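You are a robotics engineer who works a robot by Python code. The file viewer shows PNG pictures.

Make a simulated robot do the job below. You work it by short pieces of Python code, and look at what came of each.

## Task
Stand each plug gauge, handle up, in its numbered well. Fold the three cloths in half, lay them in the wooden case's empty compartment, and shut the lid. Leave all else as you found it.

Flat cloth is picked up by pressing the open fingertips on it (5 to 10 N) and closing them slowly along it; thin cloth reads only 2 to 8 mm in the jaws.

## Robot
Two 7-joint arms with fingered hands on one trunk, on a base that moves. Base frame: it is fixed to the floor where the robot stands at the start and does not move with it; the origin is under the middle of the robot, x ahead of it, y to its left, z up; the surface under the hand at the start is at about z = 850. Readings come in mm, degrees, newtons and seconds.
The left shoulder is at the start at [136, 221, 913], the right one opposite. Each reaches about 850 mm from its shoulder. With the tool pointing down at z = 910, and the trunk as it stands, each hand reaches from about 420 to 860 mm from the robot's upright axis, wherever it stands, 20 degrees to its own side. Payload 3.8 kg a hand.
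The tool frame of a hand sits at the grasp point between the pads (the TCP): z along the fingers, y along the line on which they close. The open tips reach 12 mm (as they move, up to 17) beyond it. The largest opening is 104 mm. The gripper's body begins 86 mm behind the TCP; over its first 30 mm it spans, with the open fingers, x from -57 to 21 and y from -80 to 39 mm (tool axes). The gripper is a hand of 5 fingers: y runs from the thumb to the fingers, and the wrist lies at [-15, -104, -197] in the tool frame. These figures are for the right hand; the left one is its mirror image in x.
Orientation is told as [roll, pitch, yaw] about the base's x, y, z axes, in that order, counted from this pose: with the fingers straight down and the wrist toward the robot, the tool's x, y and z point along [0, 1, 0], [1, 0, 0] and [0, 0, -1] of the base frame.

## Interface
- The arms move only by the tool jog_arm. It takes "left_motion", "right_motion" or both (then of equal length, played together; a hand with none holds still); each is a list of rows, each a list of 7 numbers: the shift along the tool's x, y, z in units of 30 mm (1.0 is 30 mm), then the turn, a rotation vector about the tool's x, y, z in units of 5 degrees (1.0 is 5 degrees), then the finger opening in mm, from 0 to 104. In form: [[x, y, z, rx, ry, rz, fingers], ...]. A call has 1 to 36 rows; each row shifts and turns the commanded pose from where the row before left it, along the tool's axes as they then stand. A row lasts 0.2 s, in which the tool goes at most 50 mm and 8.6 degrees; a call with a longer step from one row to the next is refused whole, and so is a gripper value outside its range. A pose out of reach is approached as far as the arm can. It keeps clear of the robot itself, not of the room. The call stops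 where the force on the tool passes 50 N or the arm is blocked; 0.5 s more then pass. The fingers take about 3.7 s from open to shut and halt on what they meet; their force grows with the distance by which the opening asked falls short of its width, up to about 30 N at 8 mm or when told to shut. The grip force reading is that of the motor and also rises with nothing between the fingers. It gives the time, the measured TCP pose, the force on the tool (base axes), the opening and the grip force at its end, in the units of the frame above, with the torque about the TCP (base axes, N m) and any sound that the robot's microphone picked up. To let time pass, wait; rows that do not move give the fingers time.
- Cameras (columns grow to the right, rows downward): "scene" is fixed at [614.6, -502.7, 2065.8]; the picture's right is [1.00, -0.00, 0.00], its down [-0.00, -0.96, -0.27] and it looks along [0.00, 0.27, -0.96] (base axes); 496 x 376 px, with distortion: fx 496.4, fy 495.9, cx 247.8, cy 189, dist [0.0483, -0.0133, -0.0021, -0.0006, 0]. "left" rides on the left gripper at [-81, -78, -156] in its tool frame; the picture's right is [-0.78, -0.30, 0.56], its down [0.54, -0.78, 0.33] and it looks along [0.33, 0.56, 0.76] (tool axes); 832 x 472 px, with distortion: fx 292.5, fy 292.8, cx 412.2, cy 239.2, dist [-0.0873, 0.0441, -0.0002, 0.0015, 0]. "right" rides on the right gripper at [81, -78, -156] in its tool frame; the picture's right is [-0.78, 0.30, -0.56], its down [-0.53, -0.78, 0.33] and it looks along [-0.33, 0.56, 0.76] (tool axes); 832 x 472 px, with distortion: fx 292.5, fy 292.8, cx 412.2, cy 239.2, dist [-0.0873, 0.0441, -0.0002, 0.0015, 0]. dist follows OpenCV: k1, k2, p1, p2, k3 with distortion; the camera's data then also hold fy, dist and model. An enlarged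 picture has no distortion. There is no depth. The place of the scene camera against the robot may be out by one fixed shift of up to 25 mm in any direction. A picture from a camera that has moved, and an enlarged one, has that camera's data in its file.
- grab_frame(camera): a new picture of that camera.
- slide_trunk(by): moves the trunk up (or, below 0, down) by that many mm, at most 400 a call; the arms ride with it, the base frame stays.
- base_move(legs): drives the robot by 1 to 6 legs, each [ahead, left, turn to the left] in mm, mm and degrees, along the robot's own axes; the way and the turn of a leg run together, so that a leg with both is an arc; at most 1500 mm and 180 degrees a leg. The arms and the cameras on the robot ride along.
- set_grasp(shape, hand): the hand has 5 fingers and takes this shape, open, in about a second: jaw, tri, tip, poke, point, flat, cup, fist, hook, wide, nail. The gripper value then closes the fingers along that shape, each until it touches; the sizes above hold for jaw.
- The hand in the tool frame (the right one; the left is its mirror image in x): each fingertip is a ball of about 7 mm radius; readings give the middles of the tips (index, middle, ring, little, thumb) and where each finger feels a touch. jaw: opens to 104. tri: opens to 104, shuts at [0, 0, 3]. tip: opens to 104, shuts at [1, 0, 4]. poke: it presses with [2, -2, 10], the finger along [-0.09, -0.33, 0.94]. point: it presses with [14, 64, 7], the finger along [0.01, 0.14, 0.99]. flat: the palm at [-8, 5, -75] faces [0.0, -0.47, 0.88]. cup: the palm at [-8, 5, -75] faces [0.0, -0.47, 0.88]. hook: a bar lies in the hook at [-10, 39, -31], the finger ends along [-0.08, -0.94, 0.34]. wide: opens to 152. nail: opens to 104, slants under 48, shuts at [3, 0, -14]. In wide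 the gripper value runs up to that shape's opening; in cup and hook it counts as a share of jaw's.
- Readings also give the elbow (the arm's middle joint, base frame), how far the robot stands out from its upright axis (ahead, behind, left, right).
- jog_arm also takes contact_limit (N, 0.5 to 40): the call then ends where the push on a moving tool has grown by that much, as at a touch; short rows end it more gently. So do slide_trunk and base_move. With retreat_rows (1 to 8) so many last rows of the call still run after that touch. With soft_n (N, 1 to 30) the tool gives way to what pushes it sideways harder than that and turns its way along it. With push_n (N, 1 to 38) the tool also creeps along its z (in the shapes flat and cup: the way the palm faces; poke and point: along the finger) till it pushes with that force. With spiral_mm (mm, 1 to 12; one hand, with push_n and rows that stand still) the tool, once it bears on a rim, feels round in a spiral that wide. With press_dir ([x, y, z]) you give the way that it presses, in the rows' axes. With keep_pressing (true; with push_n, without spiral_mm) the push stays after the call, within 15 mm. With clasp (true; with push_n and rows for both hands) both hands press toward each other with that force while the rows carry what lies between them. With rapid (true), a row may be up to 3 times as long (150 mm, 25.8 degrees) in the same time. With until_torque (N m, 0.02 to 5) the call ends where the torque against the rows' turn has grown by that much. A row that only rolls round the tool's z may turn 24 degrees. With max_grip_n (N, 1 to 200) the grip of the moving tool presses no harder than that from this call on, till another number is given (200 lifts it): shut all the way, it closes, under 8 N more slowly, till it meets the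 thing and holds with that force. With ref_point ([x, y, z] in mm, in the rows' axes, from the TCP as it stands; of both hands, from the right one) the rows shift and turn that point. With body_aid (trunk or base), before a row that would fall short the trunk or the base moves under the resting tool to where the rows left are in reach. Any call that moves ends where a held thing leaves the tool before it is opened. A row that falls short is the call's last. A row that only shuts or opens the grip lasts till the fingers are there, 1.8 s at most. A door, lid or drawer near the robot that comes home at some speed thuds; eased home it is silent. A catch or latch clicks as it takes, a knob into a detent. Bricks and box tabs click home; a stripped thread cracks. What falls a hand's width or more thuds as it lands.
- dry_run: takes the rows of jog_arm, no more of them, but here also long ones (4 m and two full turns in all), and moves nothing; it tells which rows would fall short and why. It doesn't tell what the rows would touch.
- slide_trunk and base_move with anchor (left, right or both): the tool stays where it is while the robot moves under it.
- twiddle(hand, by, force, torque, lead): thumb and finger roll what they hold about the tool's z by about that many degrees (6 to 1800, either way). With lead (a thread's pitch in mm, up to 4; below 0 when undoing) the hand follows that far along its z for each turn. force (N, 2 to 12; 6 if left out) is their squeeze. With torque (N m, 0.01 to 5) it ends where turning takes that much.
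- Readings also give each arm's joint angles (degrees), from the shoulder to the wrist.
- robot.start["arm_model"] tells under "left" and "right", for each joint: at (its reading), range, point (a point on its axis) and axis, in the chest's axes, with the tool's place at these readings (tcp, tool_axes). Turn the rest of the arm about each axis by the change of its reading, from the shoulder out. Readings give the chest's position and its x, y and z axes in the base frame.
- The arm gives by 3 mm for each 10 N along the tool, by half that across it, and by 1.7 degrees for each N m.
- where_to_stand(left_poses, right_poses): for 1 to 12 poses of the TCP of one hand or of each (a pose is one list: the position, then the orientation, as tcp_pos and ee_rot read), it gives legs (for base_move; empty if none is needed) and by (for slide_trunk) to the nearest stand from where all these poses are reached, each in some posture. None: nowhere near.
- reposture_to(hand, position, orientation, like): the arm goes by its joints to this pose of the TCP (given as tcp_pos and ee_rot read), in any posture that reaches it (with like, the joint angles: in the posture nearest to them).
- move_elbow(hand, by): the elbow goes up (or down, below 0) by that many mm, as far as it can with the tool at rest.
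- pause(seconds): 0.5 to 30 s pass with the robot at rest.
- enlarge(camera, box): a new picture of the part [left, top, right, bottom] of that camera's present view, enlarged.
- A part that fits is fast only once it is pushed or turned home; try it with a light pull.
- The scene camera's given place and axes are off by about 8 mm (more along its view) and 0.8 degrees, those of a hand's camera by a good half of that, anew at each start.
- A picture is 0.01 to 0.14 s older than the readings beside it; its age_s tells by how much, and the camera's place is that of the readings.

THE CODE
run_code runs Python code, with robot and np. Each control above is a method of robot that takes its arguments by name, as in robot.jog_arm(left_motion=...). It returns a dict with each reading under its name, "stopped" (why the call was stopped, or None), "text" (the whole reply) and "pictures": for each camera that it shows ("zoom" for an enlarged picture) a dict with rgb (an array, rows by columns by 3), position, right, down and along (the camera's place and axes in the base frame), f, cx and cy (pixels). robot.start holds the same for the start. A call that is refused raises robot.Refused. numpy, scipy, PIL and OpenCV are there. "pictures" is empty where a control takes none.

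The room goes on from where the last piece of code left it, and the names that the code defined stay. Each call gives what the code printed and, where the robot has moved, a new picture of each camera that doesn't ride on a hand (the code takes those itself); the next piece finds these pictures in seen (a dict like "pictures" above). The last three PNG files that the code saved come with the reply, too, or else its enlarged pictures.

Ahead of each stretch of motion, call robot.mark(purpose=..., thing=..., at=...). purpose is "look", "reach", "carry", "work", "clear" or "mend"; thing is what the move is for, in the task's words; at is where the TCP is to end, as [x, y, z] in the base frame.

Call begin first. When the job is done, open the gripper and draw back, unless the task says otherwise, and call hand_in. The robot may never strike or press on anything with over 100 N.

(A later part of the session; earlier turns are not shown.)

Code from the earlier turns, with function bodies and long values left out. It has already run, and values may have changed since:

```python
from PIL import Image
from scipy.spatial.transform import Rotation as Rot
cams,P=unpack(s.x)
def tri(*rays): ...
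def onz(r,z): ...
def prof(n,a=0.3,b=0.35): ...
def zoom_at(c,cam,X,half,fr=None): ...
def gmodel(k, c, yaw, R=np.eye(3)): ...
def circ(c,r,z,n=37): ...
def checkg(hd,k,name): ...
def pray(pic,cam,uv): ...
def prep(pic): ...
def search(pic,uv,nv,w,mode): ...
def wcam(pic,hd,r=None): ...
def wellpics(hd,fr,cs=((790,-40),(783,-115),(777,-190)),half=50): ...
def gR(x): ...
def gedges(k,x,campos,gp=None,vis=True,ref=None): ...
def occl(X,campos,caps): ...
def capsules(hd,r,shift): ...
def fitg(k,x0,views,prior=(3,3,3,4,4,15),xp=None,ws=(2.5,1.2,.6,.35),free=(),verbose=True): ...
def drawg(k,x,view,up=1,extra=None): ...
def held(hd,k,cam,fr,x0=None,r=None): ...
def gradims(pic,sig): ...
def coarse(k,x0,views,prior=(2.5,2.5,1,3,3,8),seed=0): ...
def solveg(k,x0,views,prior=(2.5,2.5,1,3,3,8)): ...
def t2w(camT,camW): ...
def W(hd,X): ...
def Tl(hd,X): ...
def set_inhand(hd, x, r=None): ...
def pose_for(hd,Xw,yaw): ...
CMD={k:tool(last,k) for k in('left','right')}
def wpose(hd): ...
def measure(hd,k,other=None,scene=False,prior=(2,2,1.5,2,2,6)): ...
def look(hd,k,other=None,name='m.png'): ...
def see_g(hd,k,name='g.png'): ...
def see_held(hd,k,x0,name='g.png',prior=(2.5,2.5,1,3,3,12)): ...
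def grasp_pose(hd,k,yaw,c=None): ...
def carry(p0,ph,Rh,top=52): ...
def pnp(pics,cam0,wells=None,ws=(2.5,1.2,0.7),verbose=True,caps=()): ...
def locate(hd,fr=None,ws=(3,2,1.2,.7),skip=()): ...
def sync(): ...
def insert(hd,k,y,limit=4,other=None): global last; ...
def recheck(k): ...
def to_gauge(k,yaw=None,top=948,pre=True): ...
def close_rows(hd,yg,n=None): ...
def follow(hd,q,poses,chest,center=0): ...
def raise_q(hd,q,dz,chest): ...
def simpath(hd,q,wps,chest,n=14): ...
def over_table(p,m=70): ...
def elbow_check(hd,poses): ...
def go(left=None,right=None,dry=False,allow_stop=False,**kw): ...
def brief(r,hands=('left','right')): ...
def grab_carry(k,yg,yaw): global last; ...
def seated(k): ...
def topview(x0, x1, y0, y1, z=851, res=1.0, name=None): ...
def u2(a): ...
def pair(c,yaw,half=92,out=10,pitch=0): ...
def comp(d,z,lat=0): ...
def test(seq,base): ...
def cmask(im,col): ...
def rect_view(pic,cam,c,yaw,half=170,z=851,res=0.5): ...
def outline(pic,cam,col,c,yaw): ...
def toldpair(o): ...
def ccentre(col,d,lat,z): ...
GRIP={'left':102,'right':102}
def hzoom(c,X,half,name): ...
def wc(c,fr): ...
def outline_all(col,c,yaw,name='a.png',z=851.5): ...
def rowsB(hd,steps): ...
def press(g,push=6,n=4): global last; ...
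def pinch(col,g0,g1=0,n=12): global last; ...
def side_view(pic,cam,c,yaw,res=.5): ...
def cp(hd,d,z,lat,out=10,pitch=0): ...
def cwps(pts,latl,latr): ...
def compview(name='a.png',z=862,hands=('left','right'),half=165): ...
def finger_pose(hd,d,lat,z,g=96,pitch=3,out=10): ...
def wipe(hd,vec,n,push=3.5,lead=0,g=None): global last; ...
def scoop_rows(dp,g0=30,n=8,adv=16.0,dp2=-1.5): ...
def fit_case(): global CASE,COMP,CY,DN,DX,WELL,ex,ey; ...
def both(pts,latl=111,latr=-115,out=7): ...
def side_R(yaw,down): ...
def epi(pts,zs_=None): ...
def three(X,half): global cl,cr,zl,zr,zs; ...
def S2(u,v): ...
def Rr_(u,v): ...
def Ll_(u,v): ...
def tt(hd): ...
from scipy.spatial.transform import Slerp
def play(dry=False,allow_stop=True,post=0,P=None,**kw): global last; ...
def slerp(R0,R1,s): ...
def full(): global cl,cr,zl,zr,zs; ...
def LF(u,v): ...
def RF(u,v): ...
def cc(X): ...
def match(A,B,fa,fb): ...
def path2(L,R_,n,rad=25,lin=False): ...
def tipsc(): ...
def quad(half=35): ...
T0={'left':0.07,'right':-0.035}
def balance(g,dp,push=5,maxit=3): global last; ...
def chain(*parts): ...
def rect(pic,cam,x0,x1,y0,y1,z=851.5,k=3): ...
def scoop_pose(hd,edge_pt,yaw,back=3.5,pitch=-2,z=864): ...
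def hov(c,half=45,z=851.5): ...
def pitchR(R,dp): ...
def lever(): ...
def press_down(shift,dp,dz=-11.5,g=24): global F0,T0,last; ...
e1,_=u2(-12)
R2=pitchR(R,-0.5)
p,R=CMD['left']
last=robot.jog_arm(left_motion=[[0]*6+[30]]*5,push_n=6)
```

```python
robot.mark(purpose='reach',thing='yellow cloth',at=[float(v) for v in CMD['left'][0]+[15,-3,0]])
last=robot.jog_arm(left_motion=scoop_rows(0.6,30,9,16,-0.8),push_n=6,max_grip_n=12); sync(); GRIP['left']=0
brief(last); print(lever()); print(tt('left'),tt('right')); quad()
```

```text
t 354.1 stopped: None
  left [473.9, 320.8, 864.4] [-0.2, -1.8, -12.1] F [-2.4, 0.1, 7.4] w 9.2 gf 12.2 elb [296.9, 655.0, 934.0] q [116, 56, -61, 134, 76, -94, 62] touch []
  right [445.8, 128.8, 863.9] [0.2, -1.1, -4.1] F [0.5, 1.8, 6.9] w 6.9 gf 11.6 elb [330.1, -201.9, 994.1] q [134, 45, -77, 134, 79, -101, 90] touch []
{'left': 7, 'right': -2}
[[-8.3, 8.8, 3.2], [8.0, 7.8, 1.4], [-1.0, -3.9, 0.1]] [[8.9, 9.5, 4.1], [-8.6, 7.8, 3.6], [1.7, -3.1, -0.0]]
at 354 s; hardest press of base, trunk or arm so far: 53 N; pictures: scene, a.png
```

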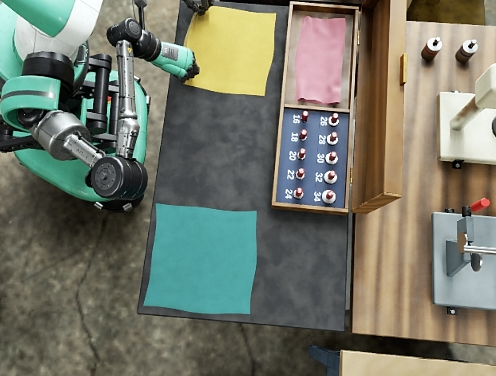

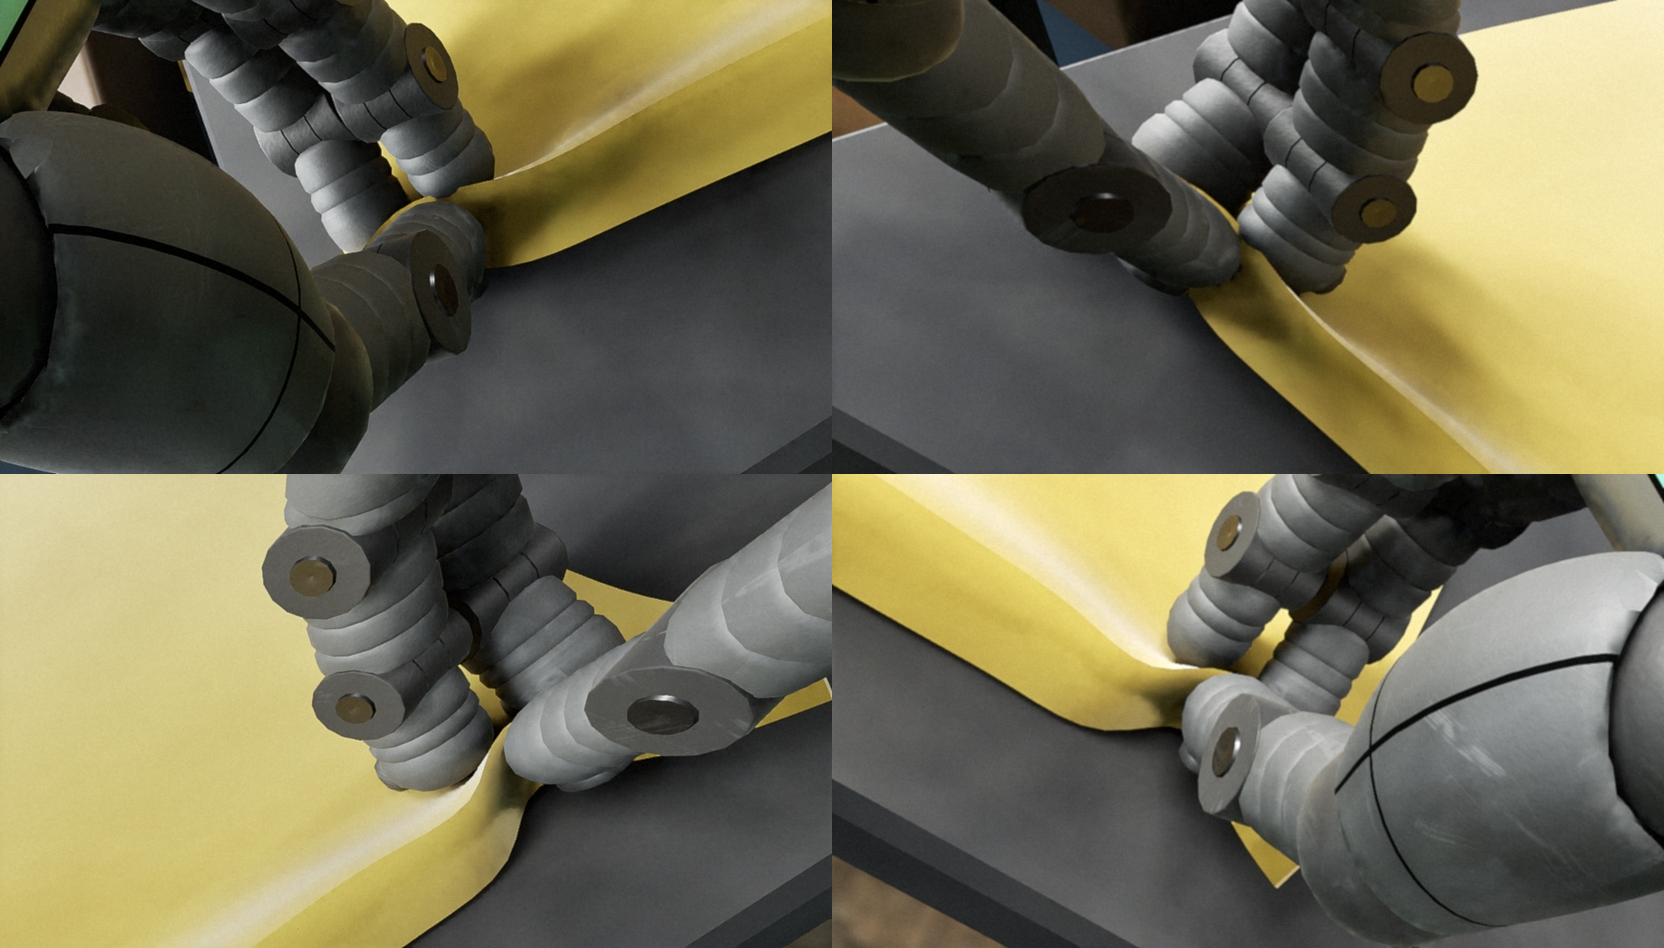

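```python
sync()
def wpath(WL,WR,n):
    """world waypoints (pos,R[,grip]) for both hands, common parameter"""
    from scipy.interpolate import PchipInterpolator as PC
    P={}; seg=np.linalg.norm(np.diff(np.array([W('left',CMD['left'][0])]+[w[0] for w in WL]),axis=0),axis=1); s=np.r_[0,np.cumsum(np.maximum(seg,3))]; u=prof(n)*s[-1]
    for hd,ws in(('left',WL),('right',WR)):
        f=PC(s,np.array([CMD[hd][0]]+[Tl(hd,w[0]) for w in ws])); sl=Slerp(s,Rot.from_matrix([CMD[hd][1]]+[w[1] for w in ws])); gs=[GRIP[hd]]
        for w in ws: gs.append(w[2] if len(w)>2 else gs[-1])
        P[hd]=[(f(t),sl(min(t,s[-1])).as_matrix(),float(gs[max(1,min(np.searchsorted(s,t-1e-6),len(ws)))])) for t in u]
    return P
def lift1():
    e1,_=u2(-7); a=[]
    for hd in('left','right'):
        p,R=W(hd,CMD[hd][0]),CMD[hd][1]; a.append([(p+[0,0,16],R),(p+e1*22+[0,0,62],pitchR(R,-5))])
    return wpath(*a,6)
P=lift1(); robot.mark(purpose='carry',thing='yellow cloth',at=[float(v) for v in P['right'][-1][0]])
play(P=P); print(tt('left'),tt('right')); quad(50)
```

```text
t 356.4 stopped: None
  left [496.6, 317.2, 922.5] [0.1, -6.8, -12.1] F [0.5, -0.3, 0.0] w 6.2 gf 11.8 elb [309.9, 642.0, 951.8] q [121, 52, -58, 128, 76, -96, 58] touch []
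  right [469.1, 126.3, 922.4] [0.0, -5.9, -4.1] F [-0.5, -0.1, 0.3] w 6.5 gf 12.1 elb [328.0, -194.9, 1013.9] q [138, 43, -73, 128, 79, -104, 85] touch []
[[-8.3, 8.8, 3.2], [9.9, 7.3, 2.2], [-2.7, -2.2, 0.5]] [[8.8, 8.5, 4.2], [-8.6, 7.8, 3.6], [-0.8, -4.1, 1.0]]
at 357 s; hardest press of base, trunk or arm so far: 53 N; pictures: scene, a.png
```

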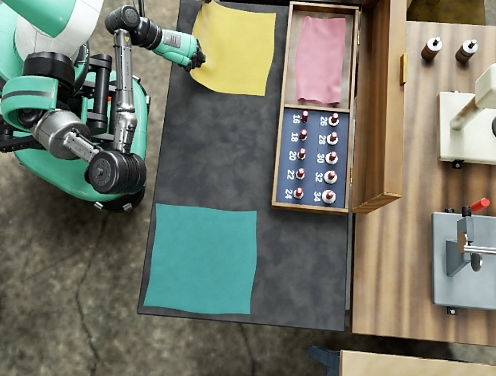

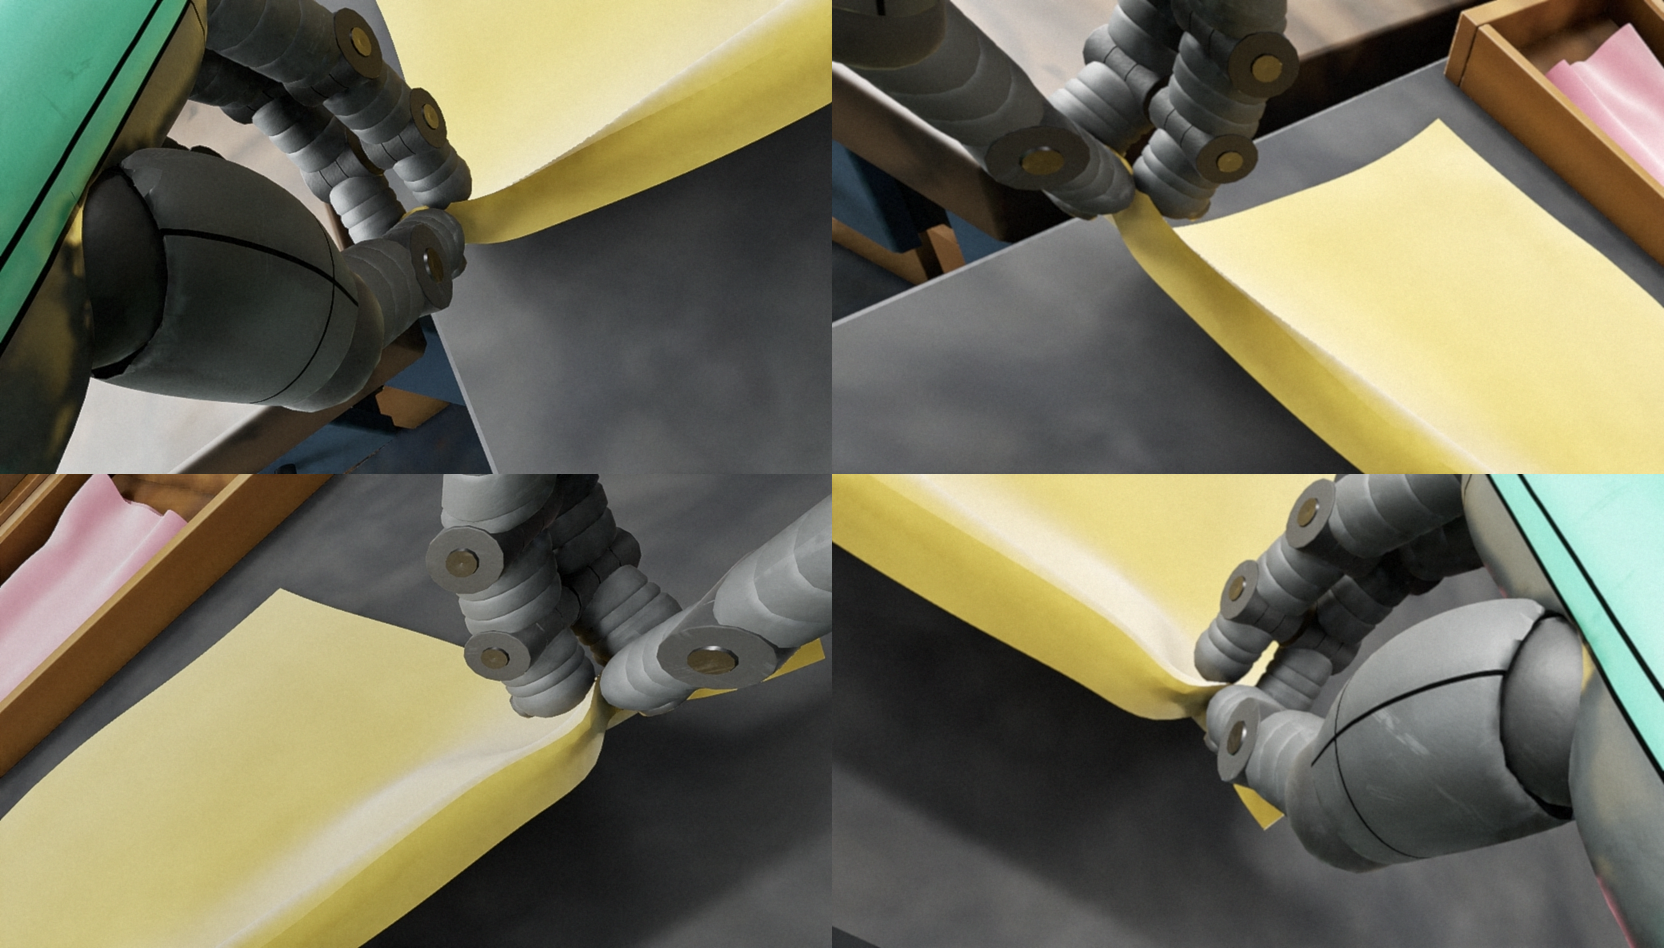

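```python
def cw(hd,d,z,lat,pitch,shift=(0,0,0),yaw=0):
    p,R=cp(hd,d,z,lat,7,pitch); return (W(hd,p)-np.array(shift,float),R)
sync(); sh=np.array([152,-11,0.])
WL=[];WR=[]
for hd,lat,Wp in(('left',101,WL),('right',-92,WR)):
    p0=W(hd,CMD[hd][0]); p1,R1=cw(hd,14,1128,lat,-20,sh); m=p0*.4+p1*.6; m[2]=1025
    Wp+= [(m,slerp(CMD[hd][1],R1,.55)),(p1,R1)]
P=wpath(WL,WR,12); play(P=P,dry=True)
robot.mark(purpose='carry',thing='yellow cloth',at=[float(v) for v in P['right'][-1][0]+sh])
play(P=P,max_grip_n=11); print(tt('left'),tt('right'))
if min(last['left_width'],last['right_width'])>2:
    last=robot.base_move(legs=[[152,-12,0]]); sync(); brief(last); print(last['robot x, y, heading'])
tipsc(); full()
zs=zoom_at('scene',cams['S'],comp(35,930,-60),130); Image.fromarray(zs['rgb']).resize((992,750),Image.LANCZOS).save('a.png')
```

```text
max step 27.7 mm 1.8 deg
['every row is in reach']
  sim left elbow min over table 9999 margin 17 err 0.2 end elbow [ 349.  547. 1047.] [142.  29. -58.  87.  68. -96.  39.]
  sim right elbow min over table 1014 margin 11 err 0.2 end elbow [ 320. -158. 1075.] [151.  34. -69.  91.  71. -99.  50.]
t 359.4 stopped: None
  left [591.6, 284.9, 1128.4] [2.5, -19.8, -13.4] F [0.4, -0.4, -0.1] w 4.8 gf 11.2 elb [349.0, 547.0, 1047.1] q [142, 29, -58, 87, 68, -96, 39] touch []
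  right [577.9, 92.4, 1130.4] [-2.6, -19.9, 1.3] F [-1.2, 0.0, -0.4] w 5.5 gf 11.2 elb [320.1, -157.1, 1075.1] q [152, 34, -69, 90, 71, -99, 50] touch []
[[-9.2, 9.4, 4.0], [9.9, 7.3, 2.2], [-2.7, -2.2, 0.5]] [[8.2, 8.8, 2.4], [-8.6, 7.8, 3.6], [-0.5, -4.6, 1.2]]
t 362.3 stopped: None
  left [743.9, 272.4, 1129.2] [2.5, -19.8, -13.5] F [0.2, -0.5, -0.3] w 4.8 gf 11.1 elb [501.0, 535.0, 1048.0] q [142, 29, -58, 87, 69, -96, 39] touch []
  right [729.2, 79.3, 1130.8] [-2.5, -19.9, 1.1] F [-0.7, 0.1, -0.4] w 5.5 gf 10.9 elb [472.1, -168.9, 1074.9] q [152, 34, -69, 90, 71, -99, 50] touch []
[135.0, 193.1, 0.2]
left [  14.   100.7 1126. ] [[23.1, 90.5, 1125.1], [22.6, 109.7, 1126.8], [11.8, 98.3, 1124.7]] [0.03, 0.01, 0.02]
right [  15.5  -90.8 1131.3] [[23.5, -81.6, 1131.7], [25.0, -98.4, 1131.0], [11.6, -91.9, 1128.6]] [0.01, -0.1, 0.0]
at 365 s; hardest press of base, trunk or arm so far: 53 N; pictures: scene, b.png, a.png
```

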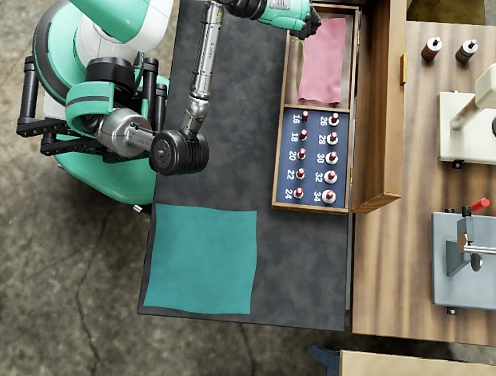

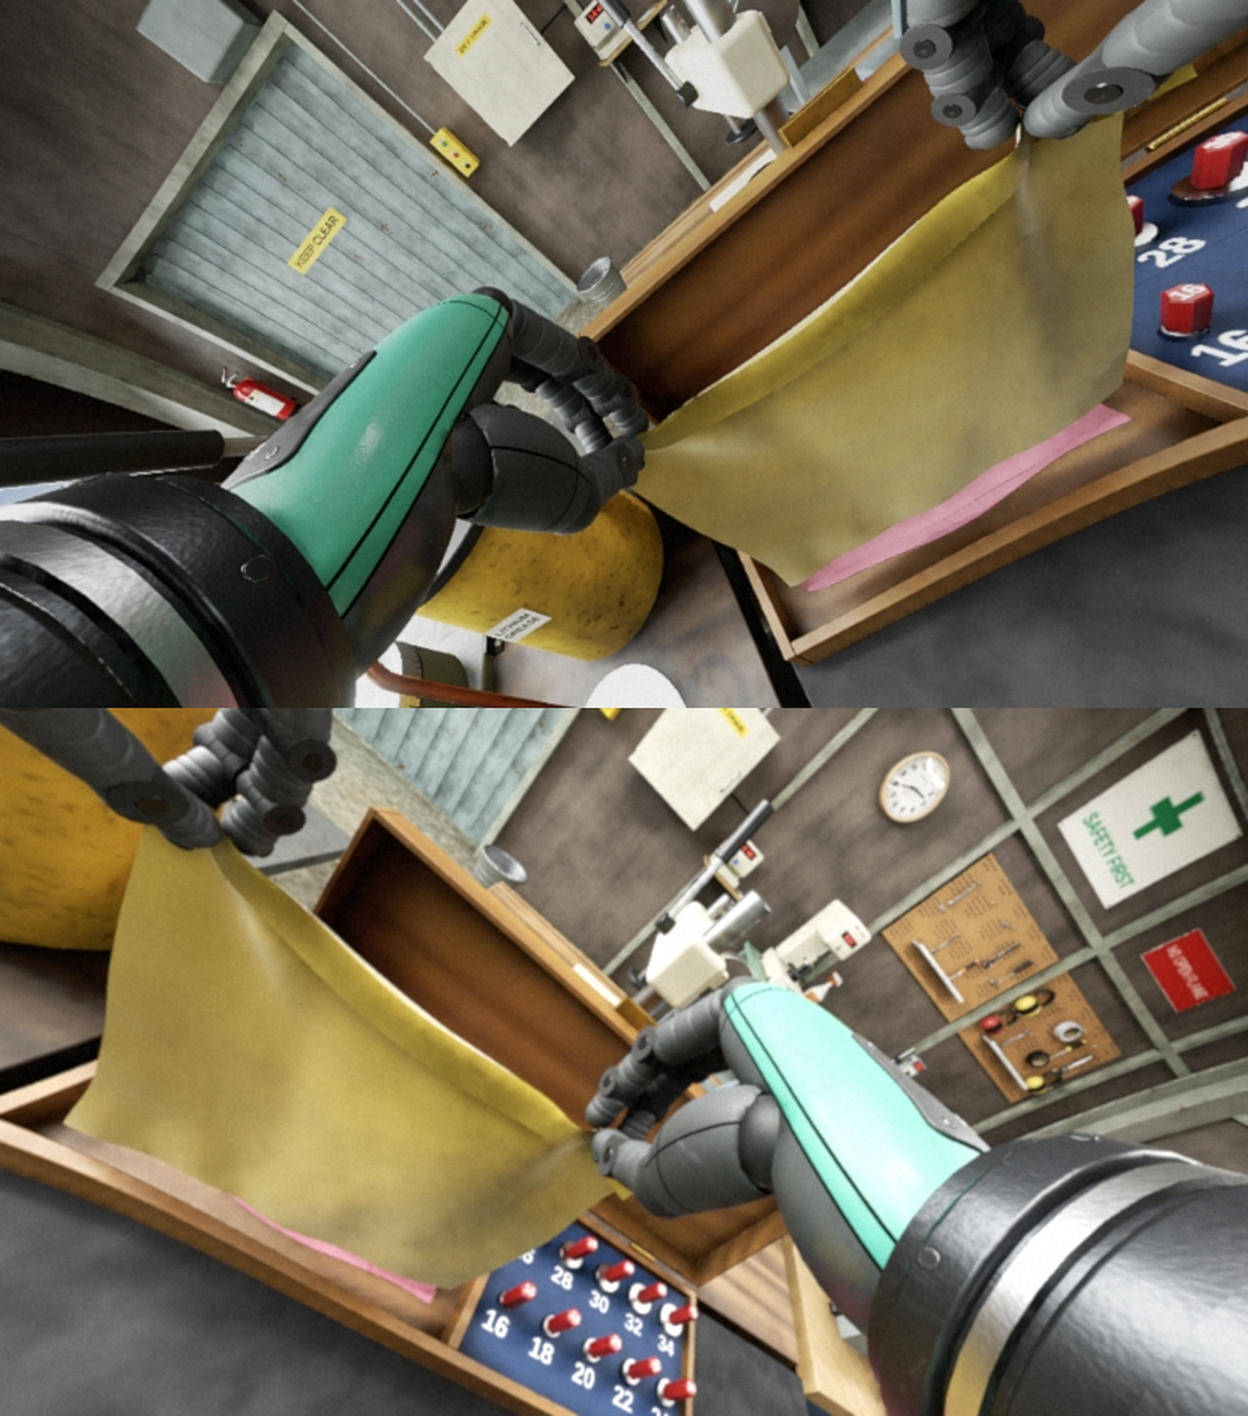

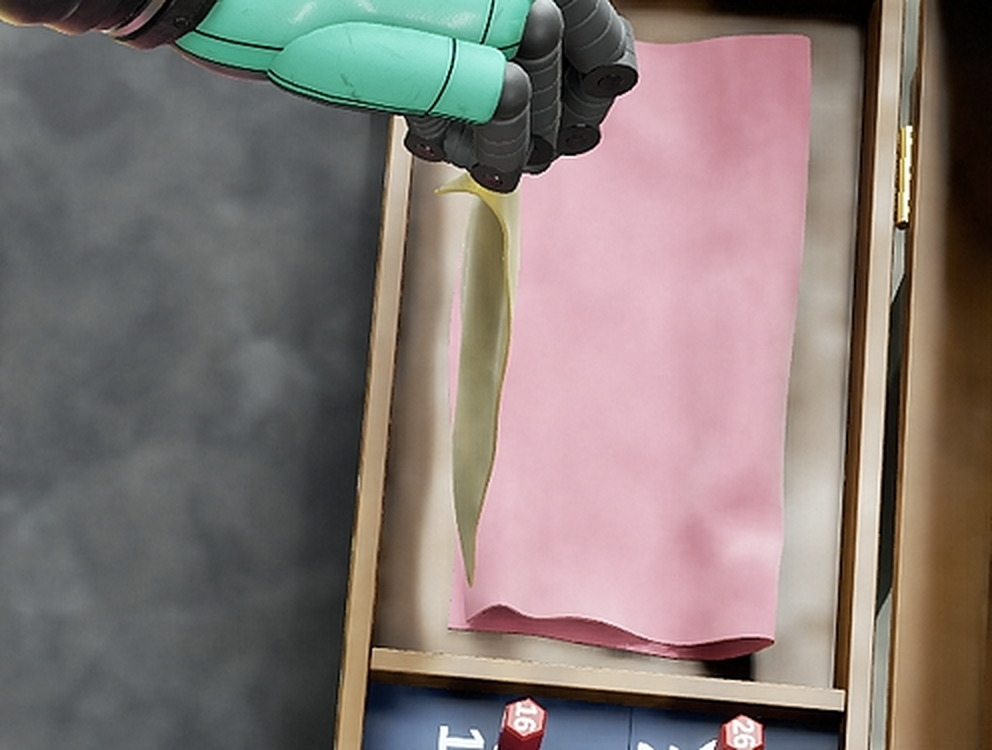

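```python
X,e=tri(LF(1121,390),S2(472,586),RF(447,1289)); print('BR',cc(X),e)
for nm,ry in (('BL-left',LF(793,586)),('BL-right',RF(64,1122)),('mid-left',LF(960,490)),('mid-right',RF(235,1197))): print(nm,[cc(onz(ry,z)).tolist() for z in (X[2]-8,X[2])])
```

```text
BR [  33.8 -122.3  890.5] [1.7, 1.6, 1.4]
BL-left [[31.5, 124.6, 882.5], [28.2, 122.5, 890.5]]
BL-right [[9.1, 131.5, 882.5], [6.2, 128.1, 890.5]]
mid-left [[30.8, -15.3, 882.5], [27.6, -14.3, 890.5]]
mid-right [[15.7, 38.2, 882.5], [12.6, 36.9, 890.5]]
at 365 s; hardest press of base, trunk or arm so far: 53 N; pictures: none, as the robot has not moved
```

```python
full(); zs=zoom_at('scene',cams['S'],comp(35,930,-60),130); Image.fromarray(zs['rgb']).resize((992,750),Image.LANCZOS).save('a.png')
```

```text
at 365 s; hardest press of base, trunk or arm so far: 53 N; pictures: b.png, a.png
```

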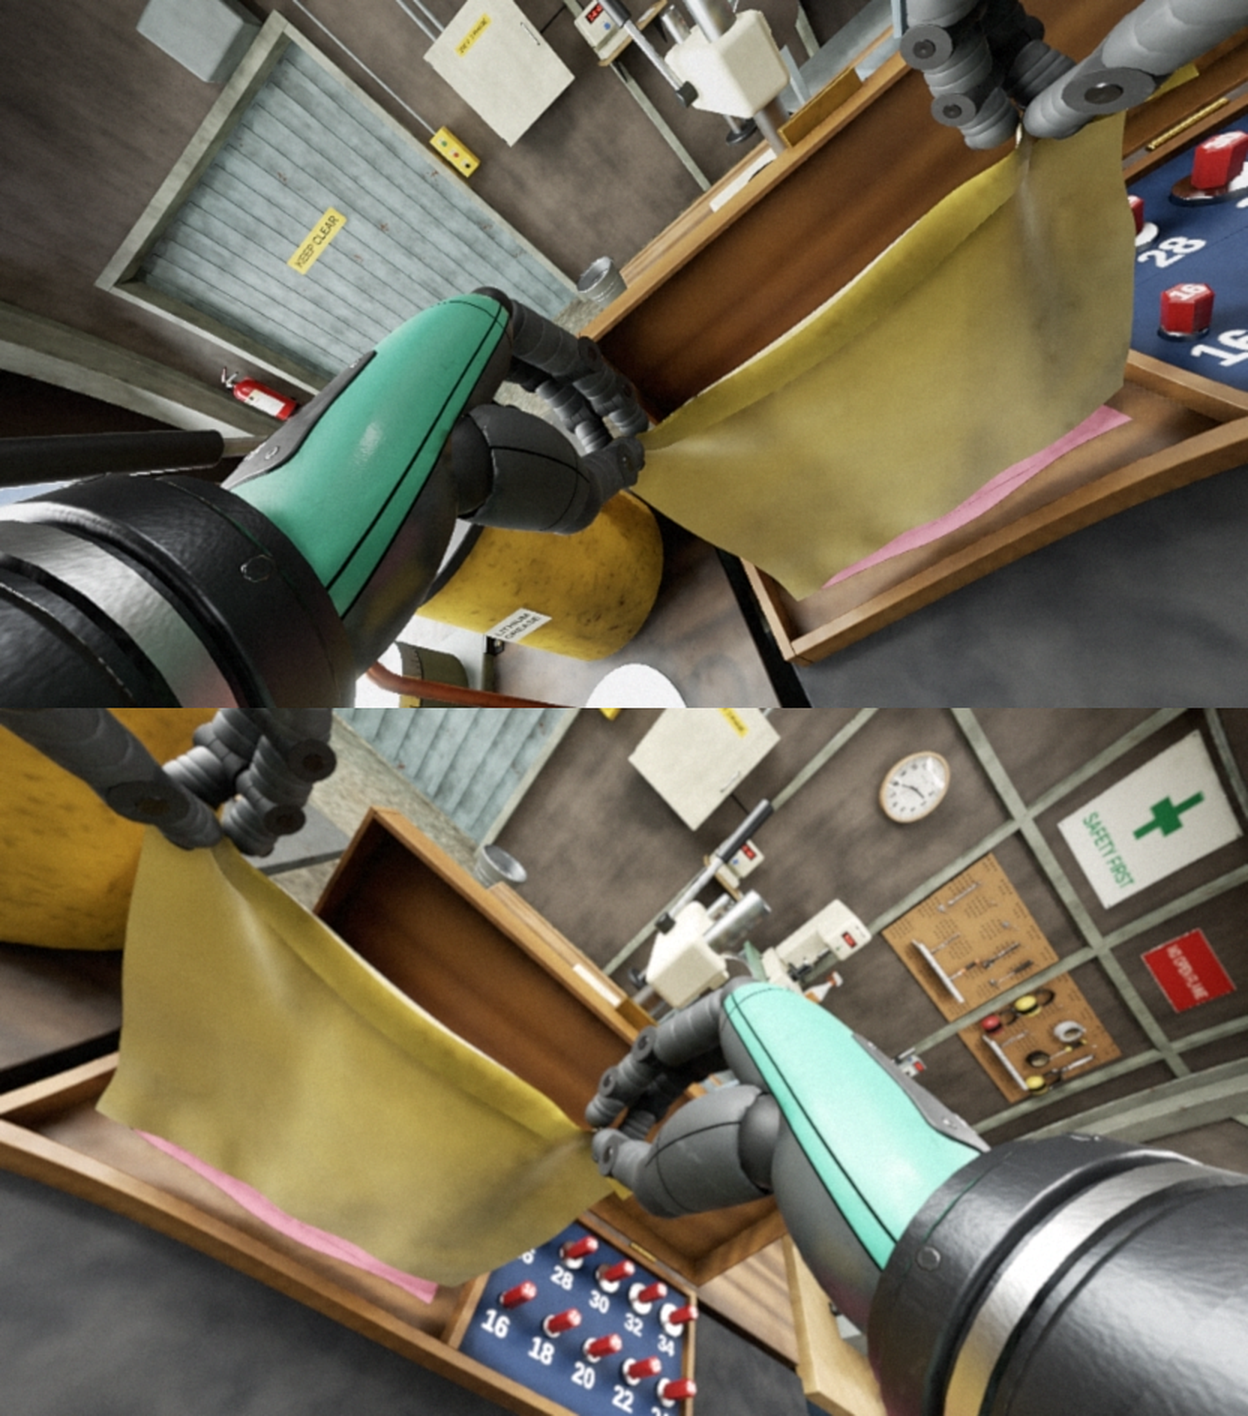

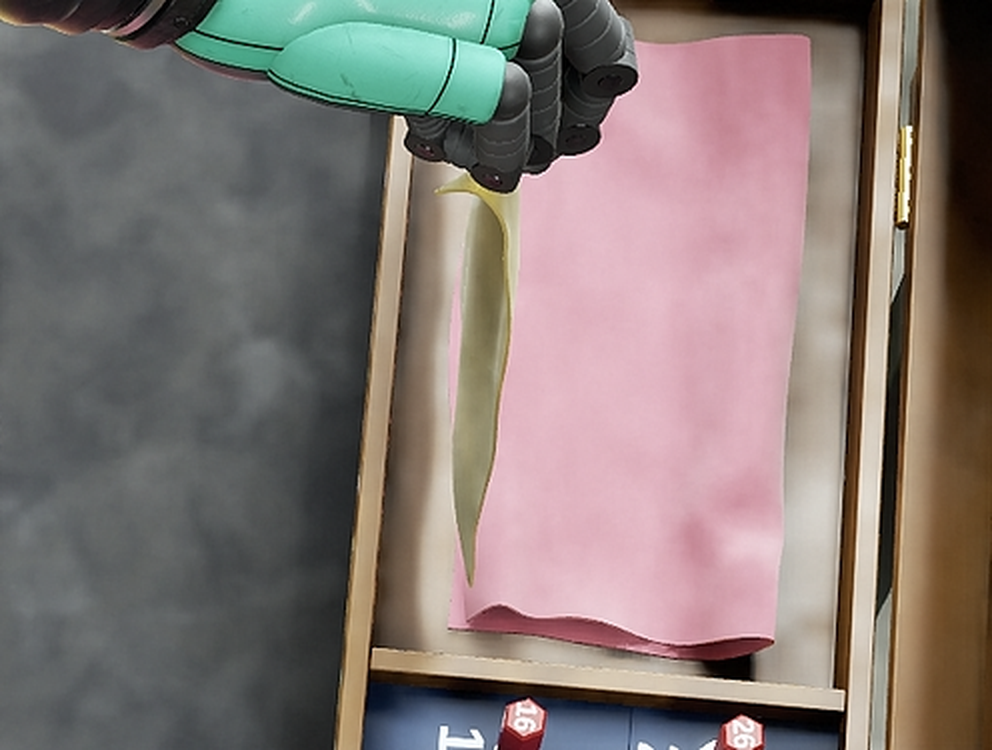

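```python
for nm,ry in (('BL-left',LF(800,600)),('BL-right',RF(97,1107))): print(nm,[cc(onz(ry,z)).tolist() for z in (882,890)])
sync()
W_=[(9,1105,-20),(27,1086,-19),(90,1037,-20),(143,985,-25),(171,953,-29)]
P=path2([(d+2*(d<100),z,101,p) for d,z,p in W_],[(d-1*(d<100),z+5,-92,p) for d,z,p in W_],18)
play(P=P,dry=True)
robot.mark(purpose='work',thing='yellow cloth',at=[float(v) for v in P['right'][-1][0]])
play(P=P); print(tt('left'),tt('right'))
compview('a.png',z=868); full()
zs=zoom_at('scene',cams['S'],comp(100,880,-110),60); Image.fromarray(zs['rgb']).resize((992,750),Image.LANCZOS).save('c.png')
```

```text
BL-left [[20.3, 124.8, 882.0], [17.3, 122.7, 890.0]]
BL-right [[23.4, 131.6, 882.0], [20.1, 128.3, 890.0]]
max step 19.5 mm 1.4 deg
['every row is in reach']
  sim left elbow min over table 9999 margin 19 err 0.2 end elbow [531. 539. 949.] [121.  31. -69.  86.  46. -65.  43.]
  sim right elbow min over table 982 margin 16 err 0.2 end elbow [ 502. -192.  982.] [131.  40. -82.  94.  47. -70.  57.]
t 369.7 stopped: None
  left [900.8, 255.4, 957.2] [3.9, -28.6, -14.1] F [0.1, -0.8, 0.0] w 4.9 gf 11.5 elb [531.1, 538.1, 950.0] q [121, 31, -69, 86, 46, -66, 43] touch []
  right [883.8, 61.3, 958.2] [-3.8, -28.7, 1.8] F [-1.3, 0.5, -0.5] w 5.5 gf 11.0 elb [502.0, -193.1, 982.0] q [131, 40, -81, 94, 47, -70, 56] touch []
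[[-8.2, 10.1, 4.1], [9.9, 7.3, 2.2], [-2.7, -2.2, 0.5]] [[8.2, 8.8, 2.4], [-8.6, 7.8, 3.6], [-0.5, -4.6, 1.2]]
at 370 s; hardest press of base, trunk or arm so far: 53 N; pictures: scene, a.png, b.png, c.png
```

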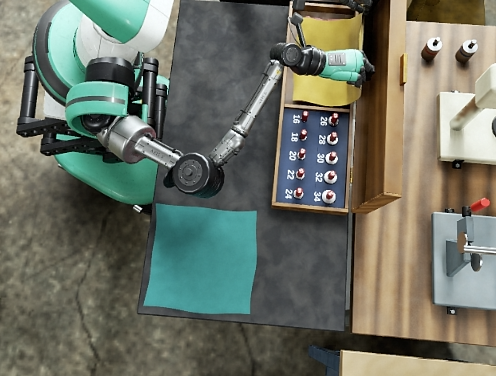

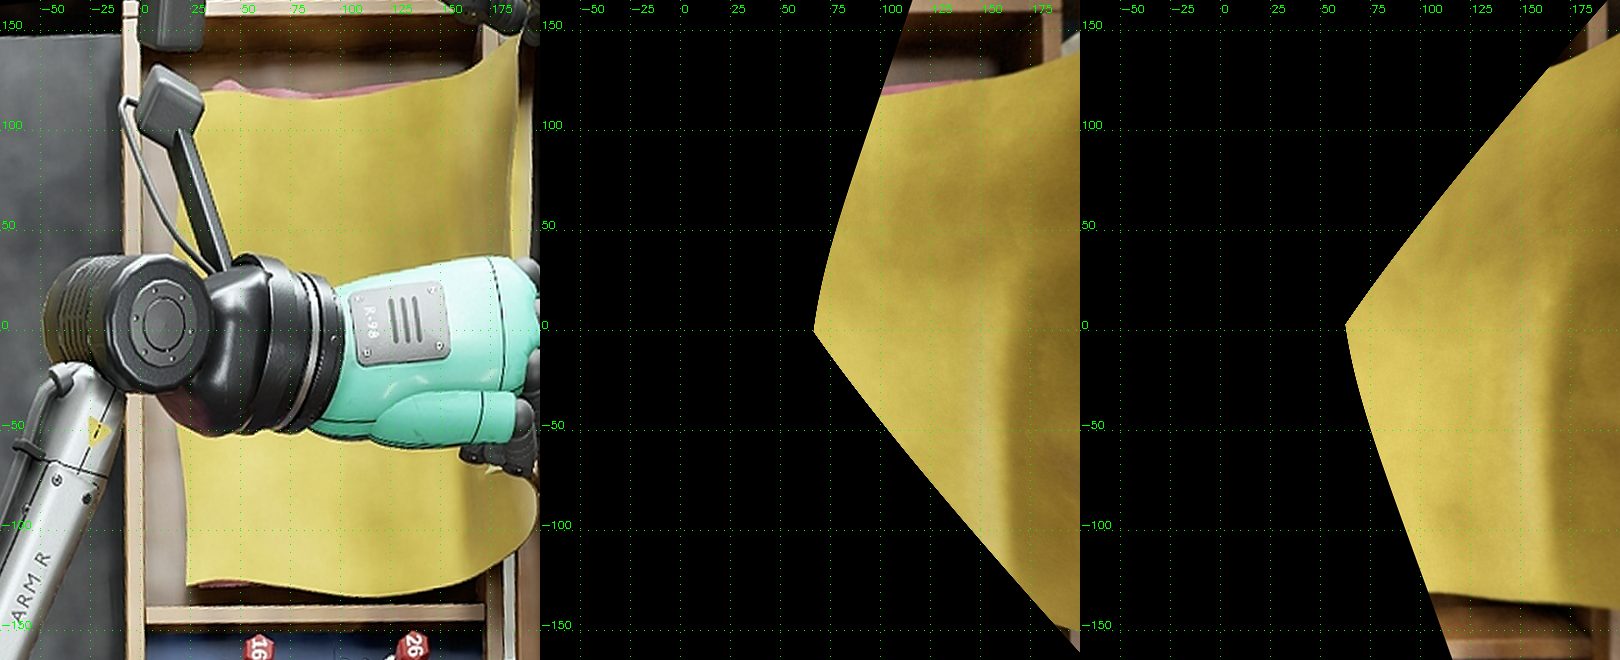

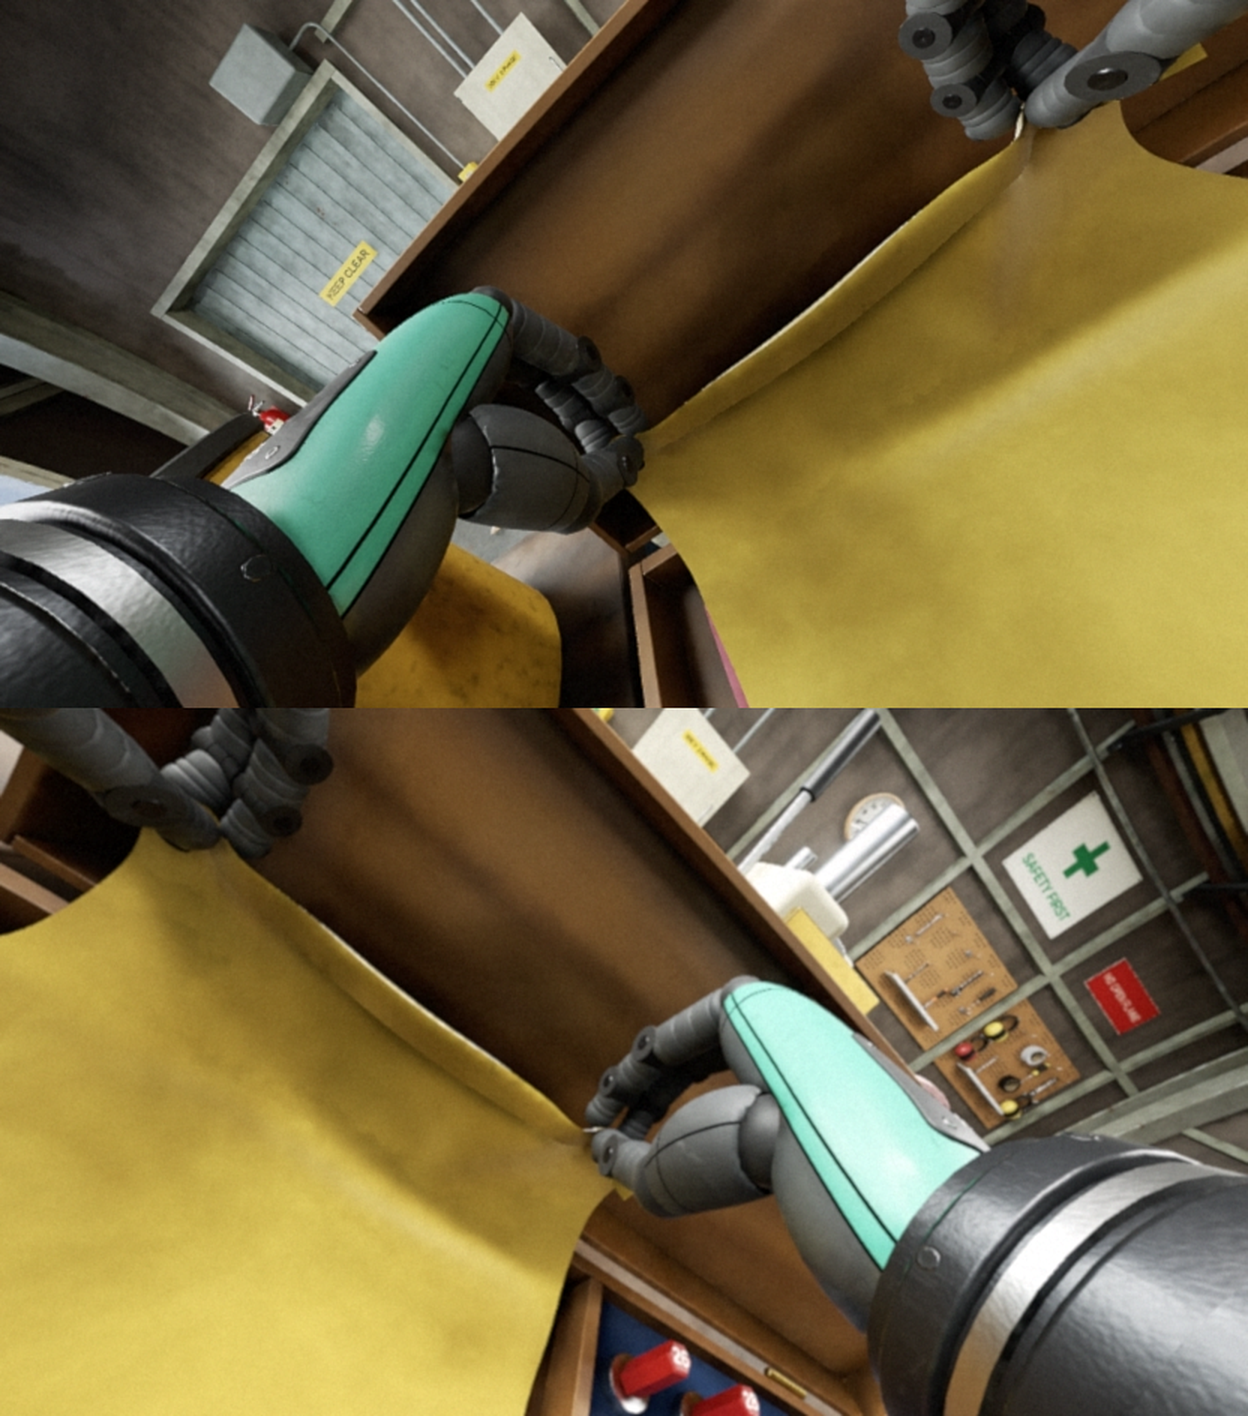

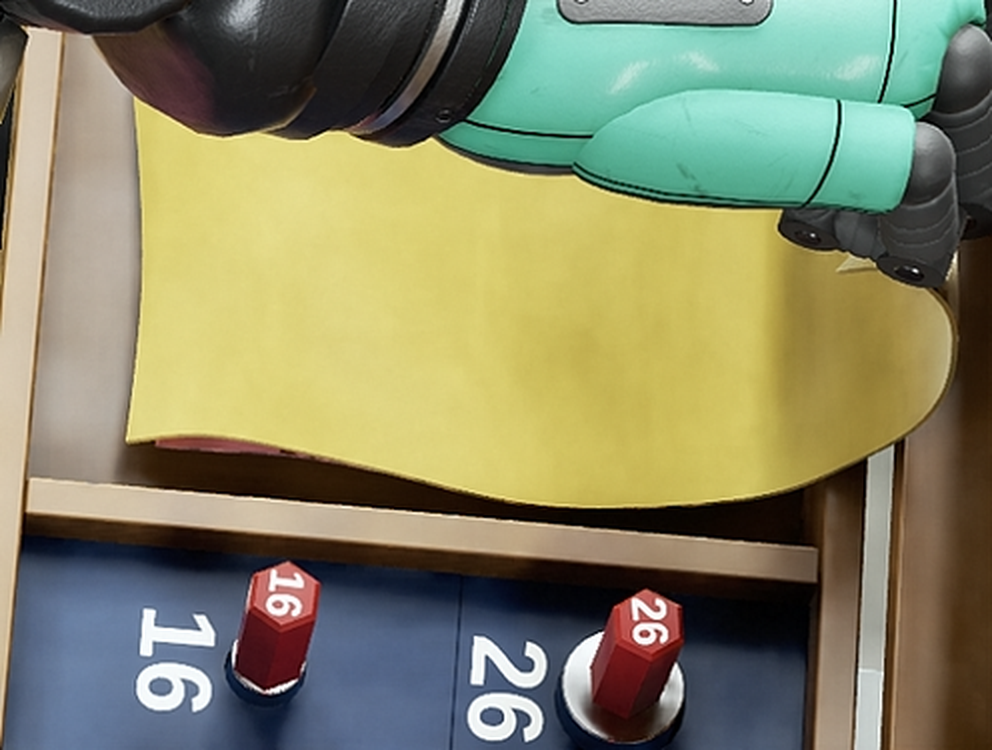

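```python
sync()
P=path2([(146,953,100,-28),(102,943,99,-26),(66,920,98,-24),(47,901,98,-24)],[(146,957,-93,-28),(100,946,-94,-26),(63,922,-95,-24),(44,901,-95,-24)],13)
robot.mark(purpose='work',thing='yellow cloth',at=[float(v) for v in P['right'][-1][0]])
play(P=P); print(tt('left'),tt('right'))
compview('a.png',z=870); full()
zs=zoom_at('scene',cams['S'],comp(100,880,-110),60); Image.fromarray(zs['rgb']).resize((992,750),Image.LANCZOS).save('c.png')
```

```text
t 372.7 stopped: None
  left [777.6, 266.8, 904.2] [3.0, -24.2, -13.9] F [0.2, -0.7, 0.1] w 4.9 gf 11.1 elb [493.0, 601.0, 929.0] q [116, 45, -68, 117, 47, -77, 56] touch []
  right [757.2, 72.6, 902.5] [-3.3, -23.7, 1.6] F [-1.1, 0.6, -0.3] w 5.5 gf 10.7 elb [469.0, -235.8, 967.1] q [128, 51, -80, 123, 49, -84, 69] touch []
[[-7.6, 9.3, 5.0], [9.9, 7.3, 2.2], [-2.7, -2.2, 0.5]] [[8.2, 8.8, 2.4], [-8.6, 7.8, 3.6], [-0.5, -4.6, 1.2]]
at 373 s; hardest press of base, trunk or arm so far: 53 N; pictures: scene, a.png, b.png, c.png
```

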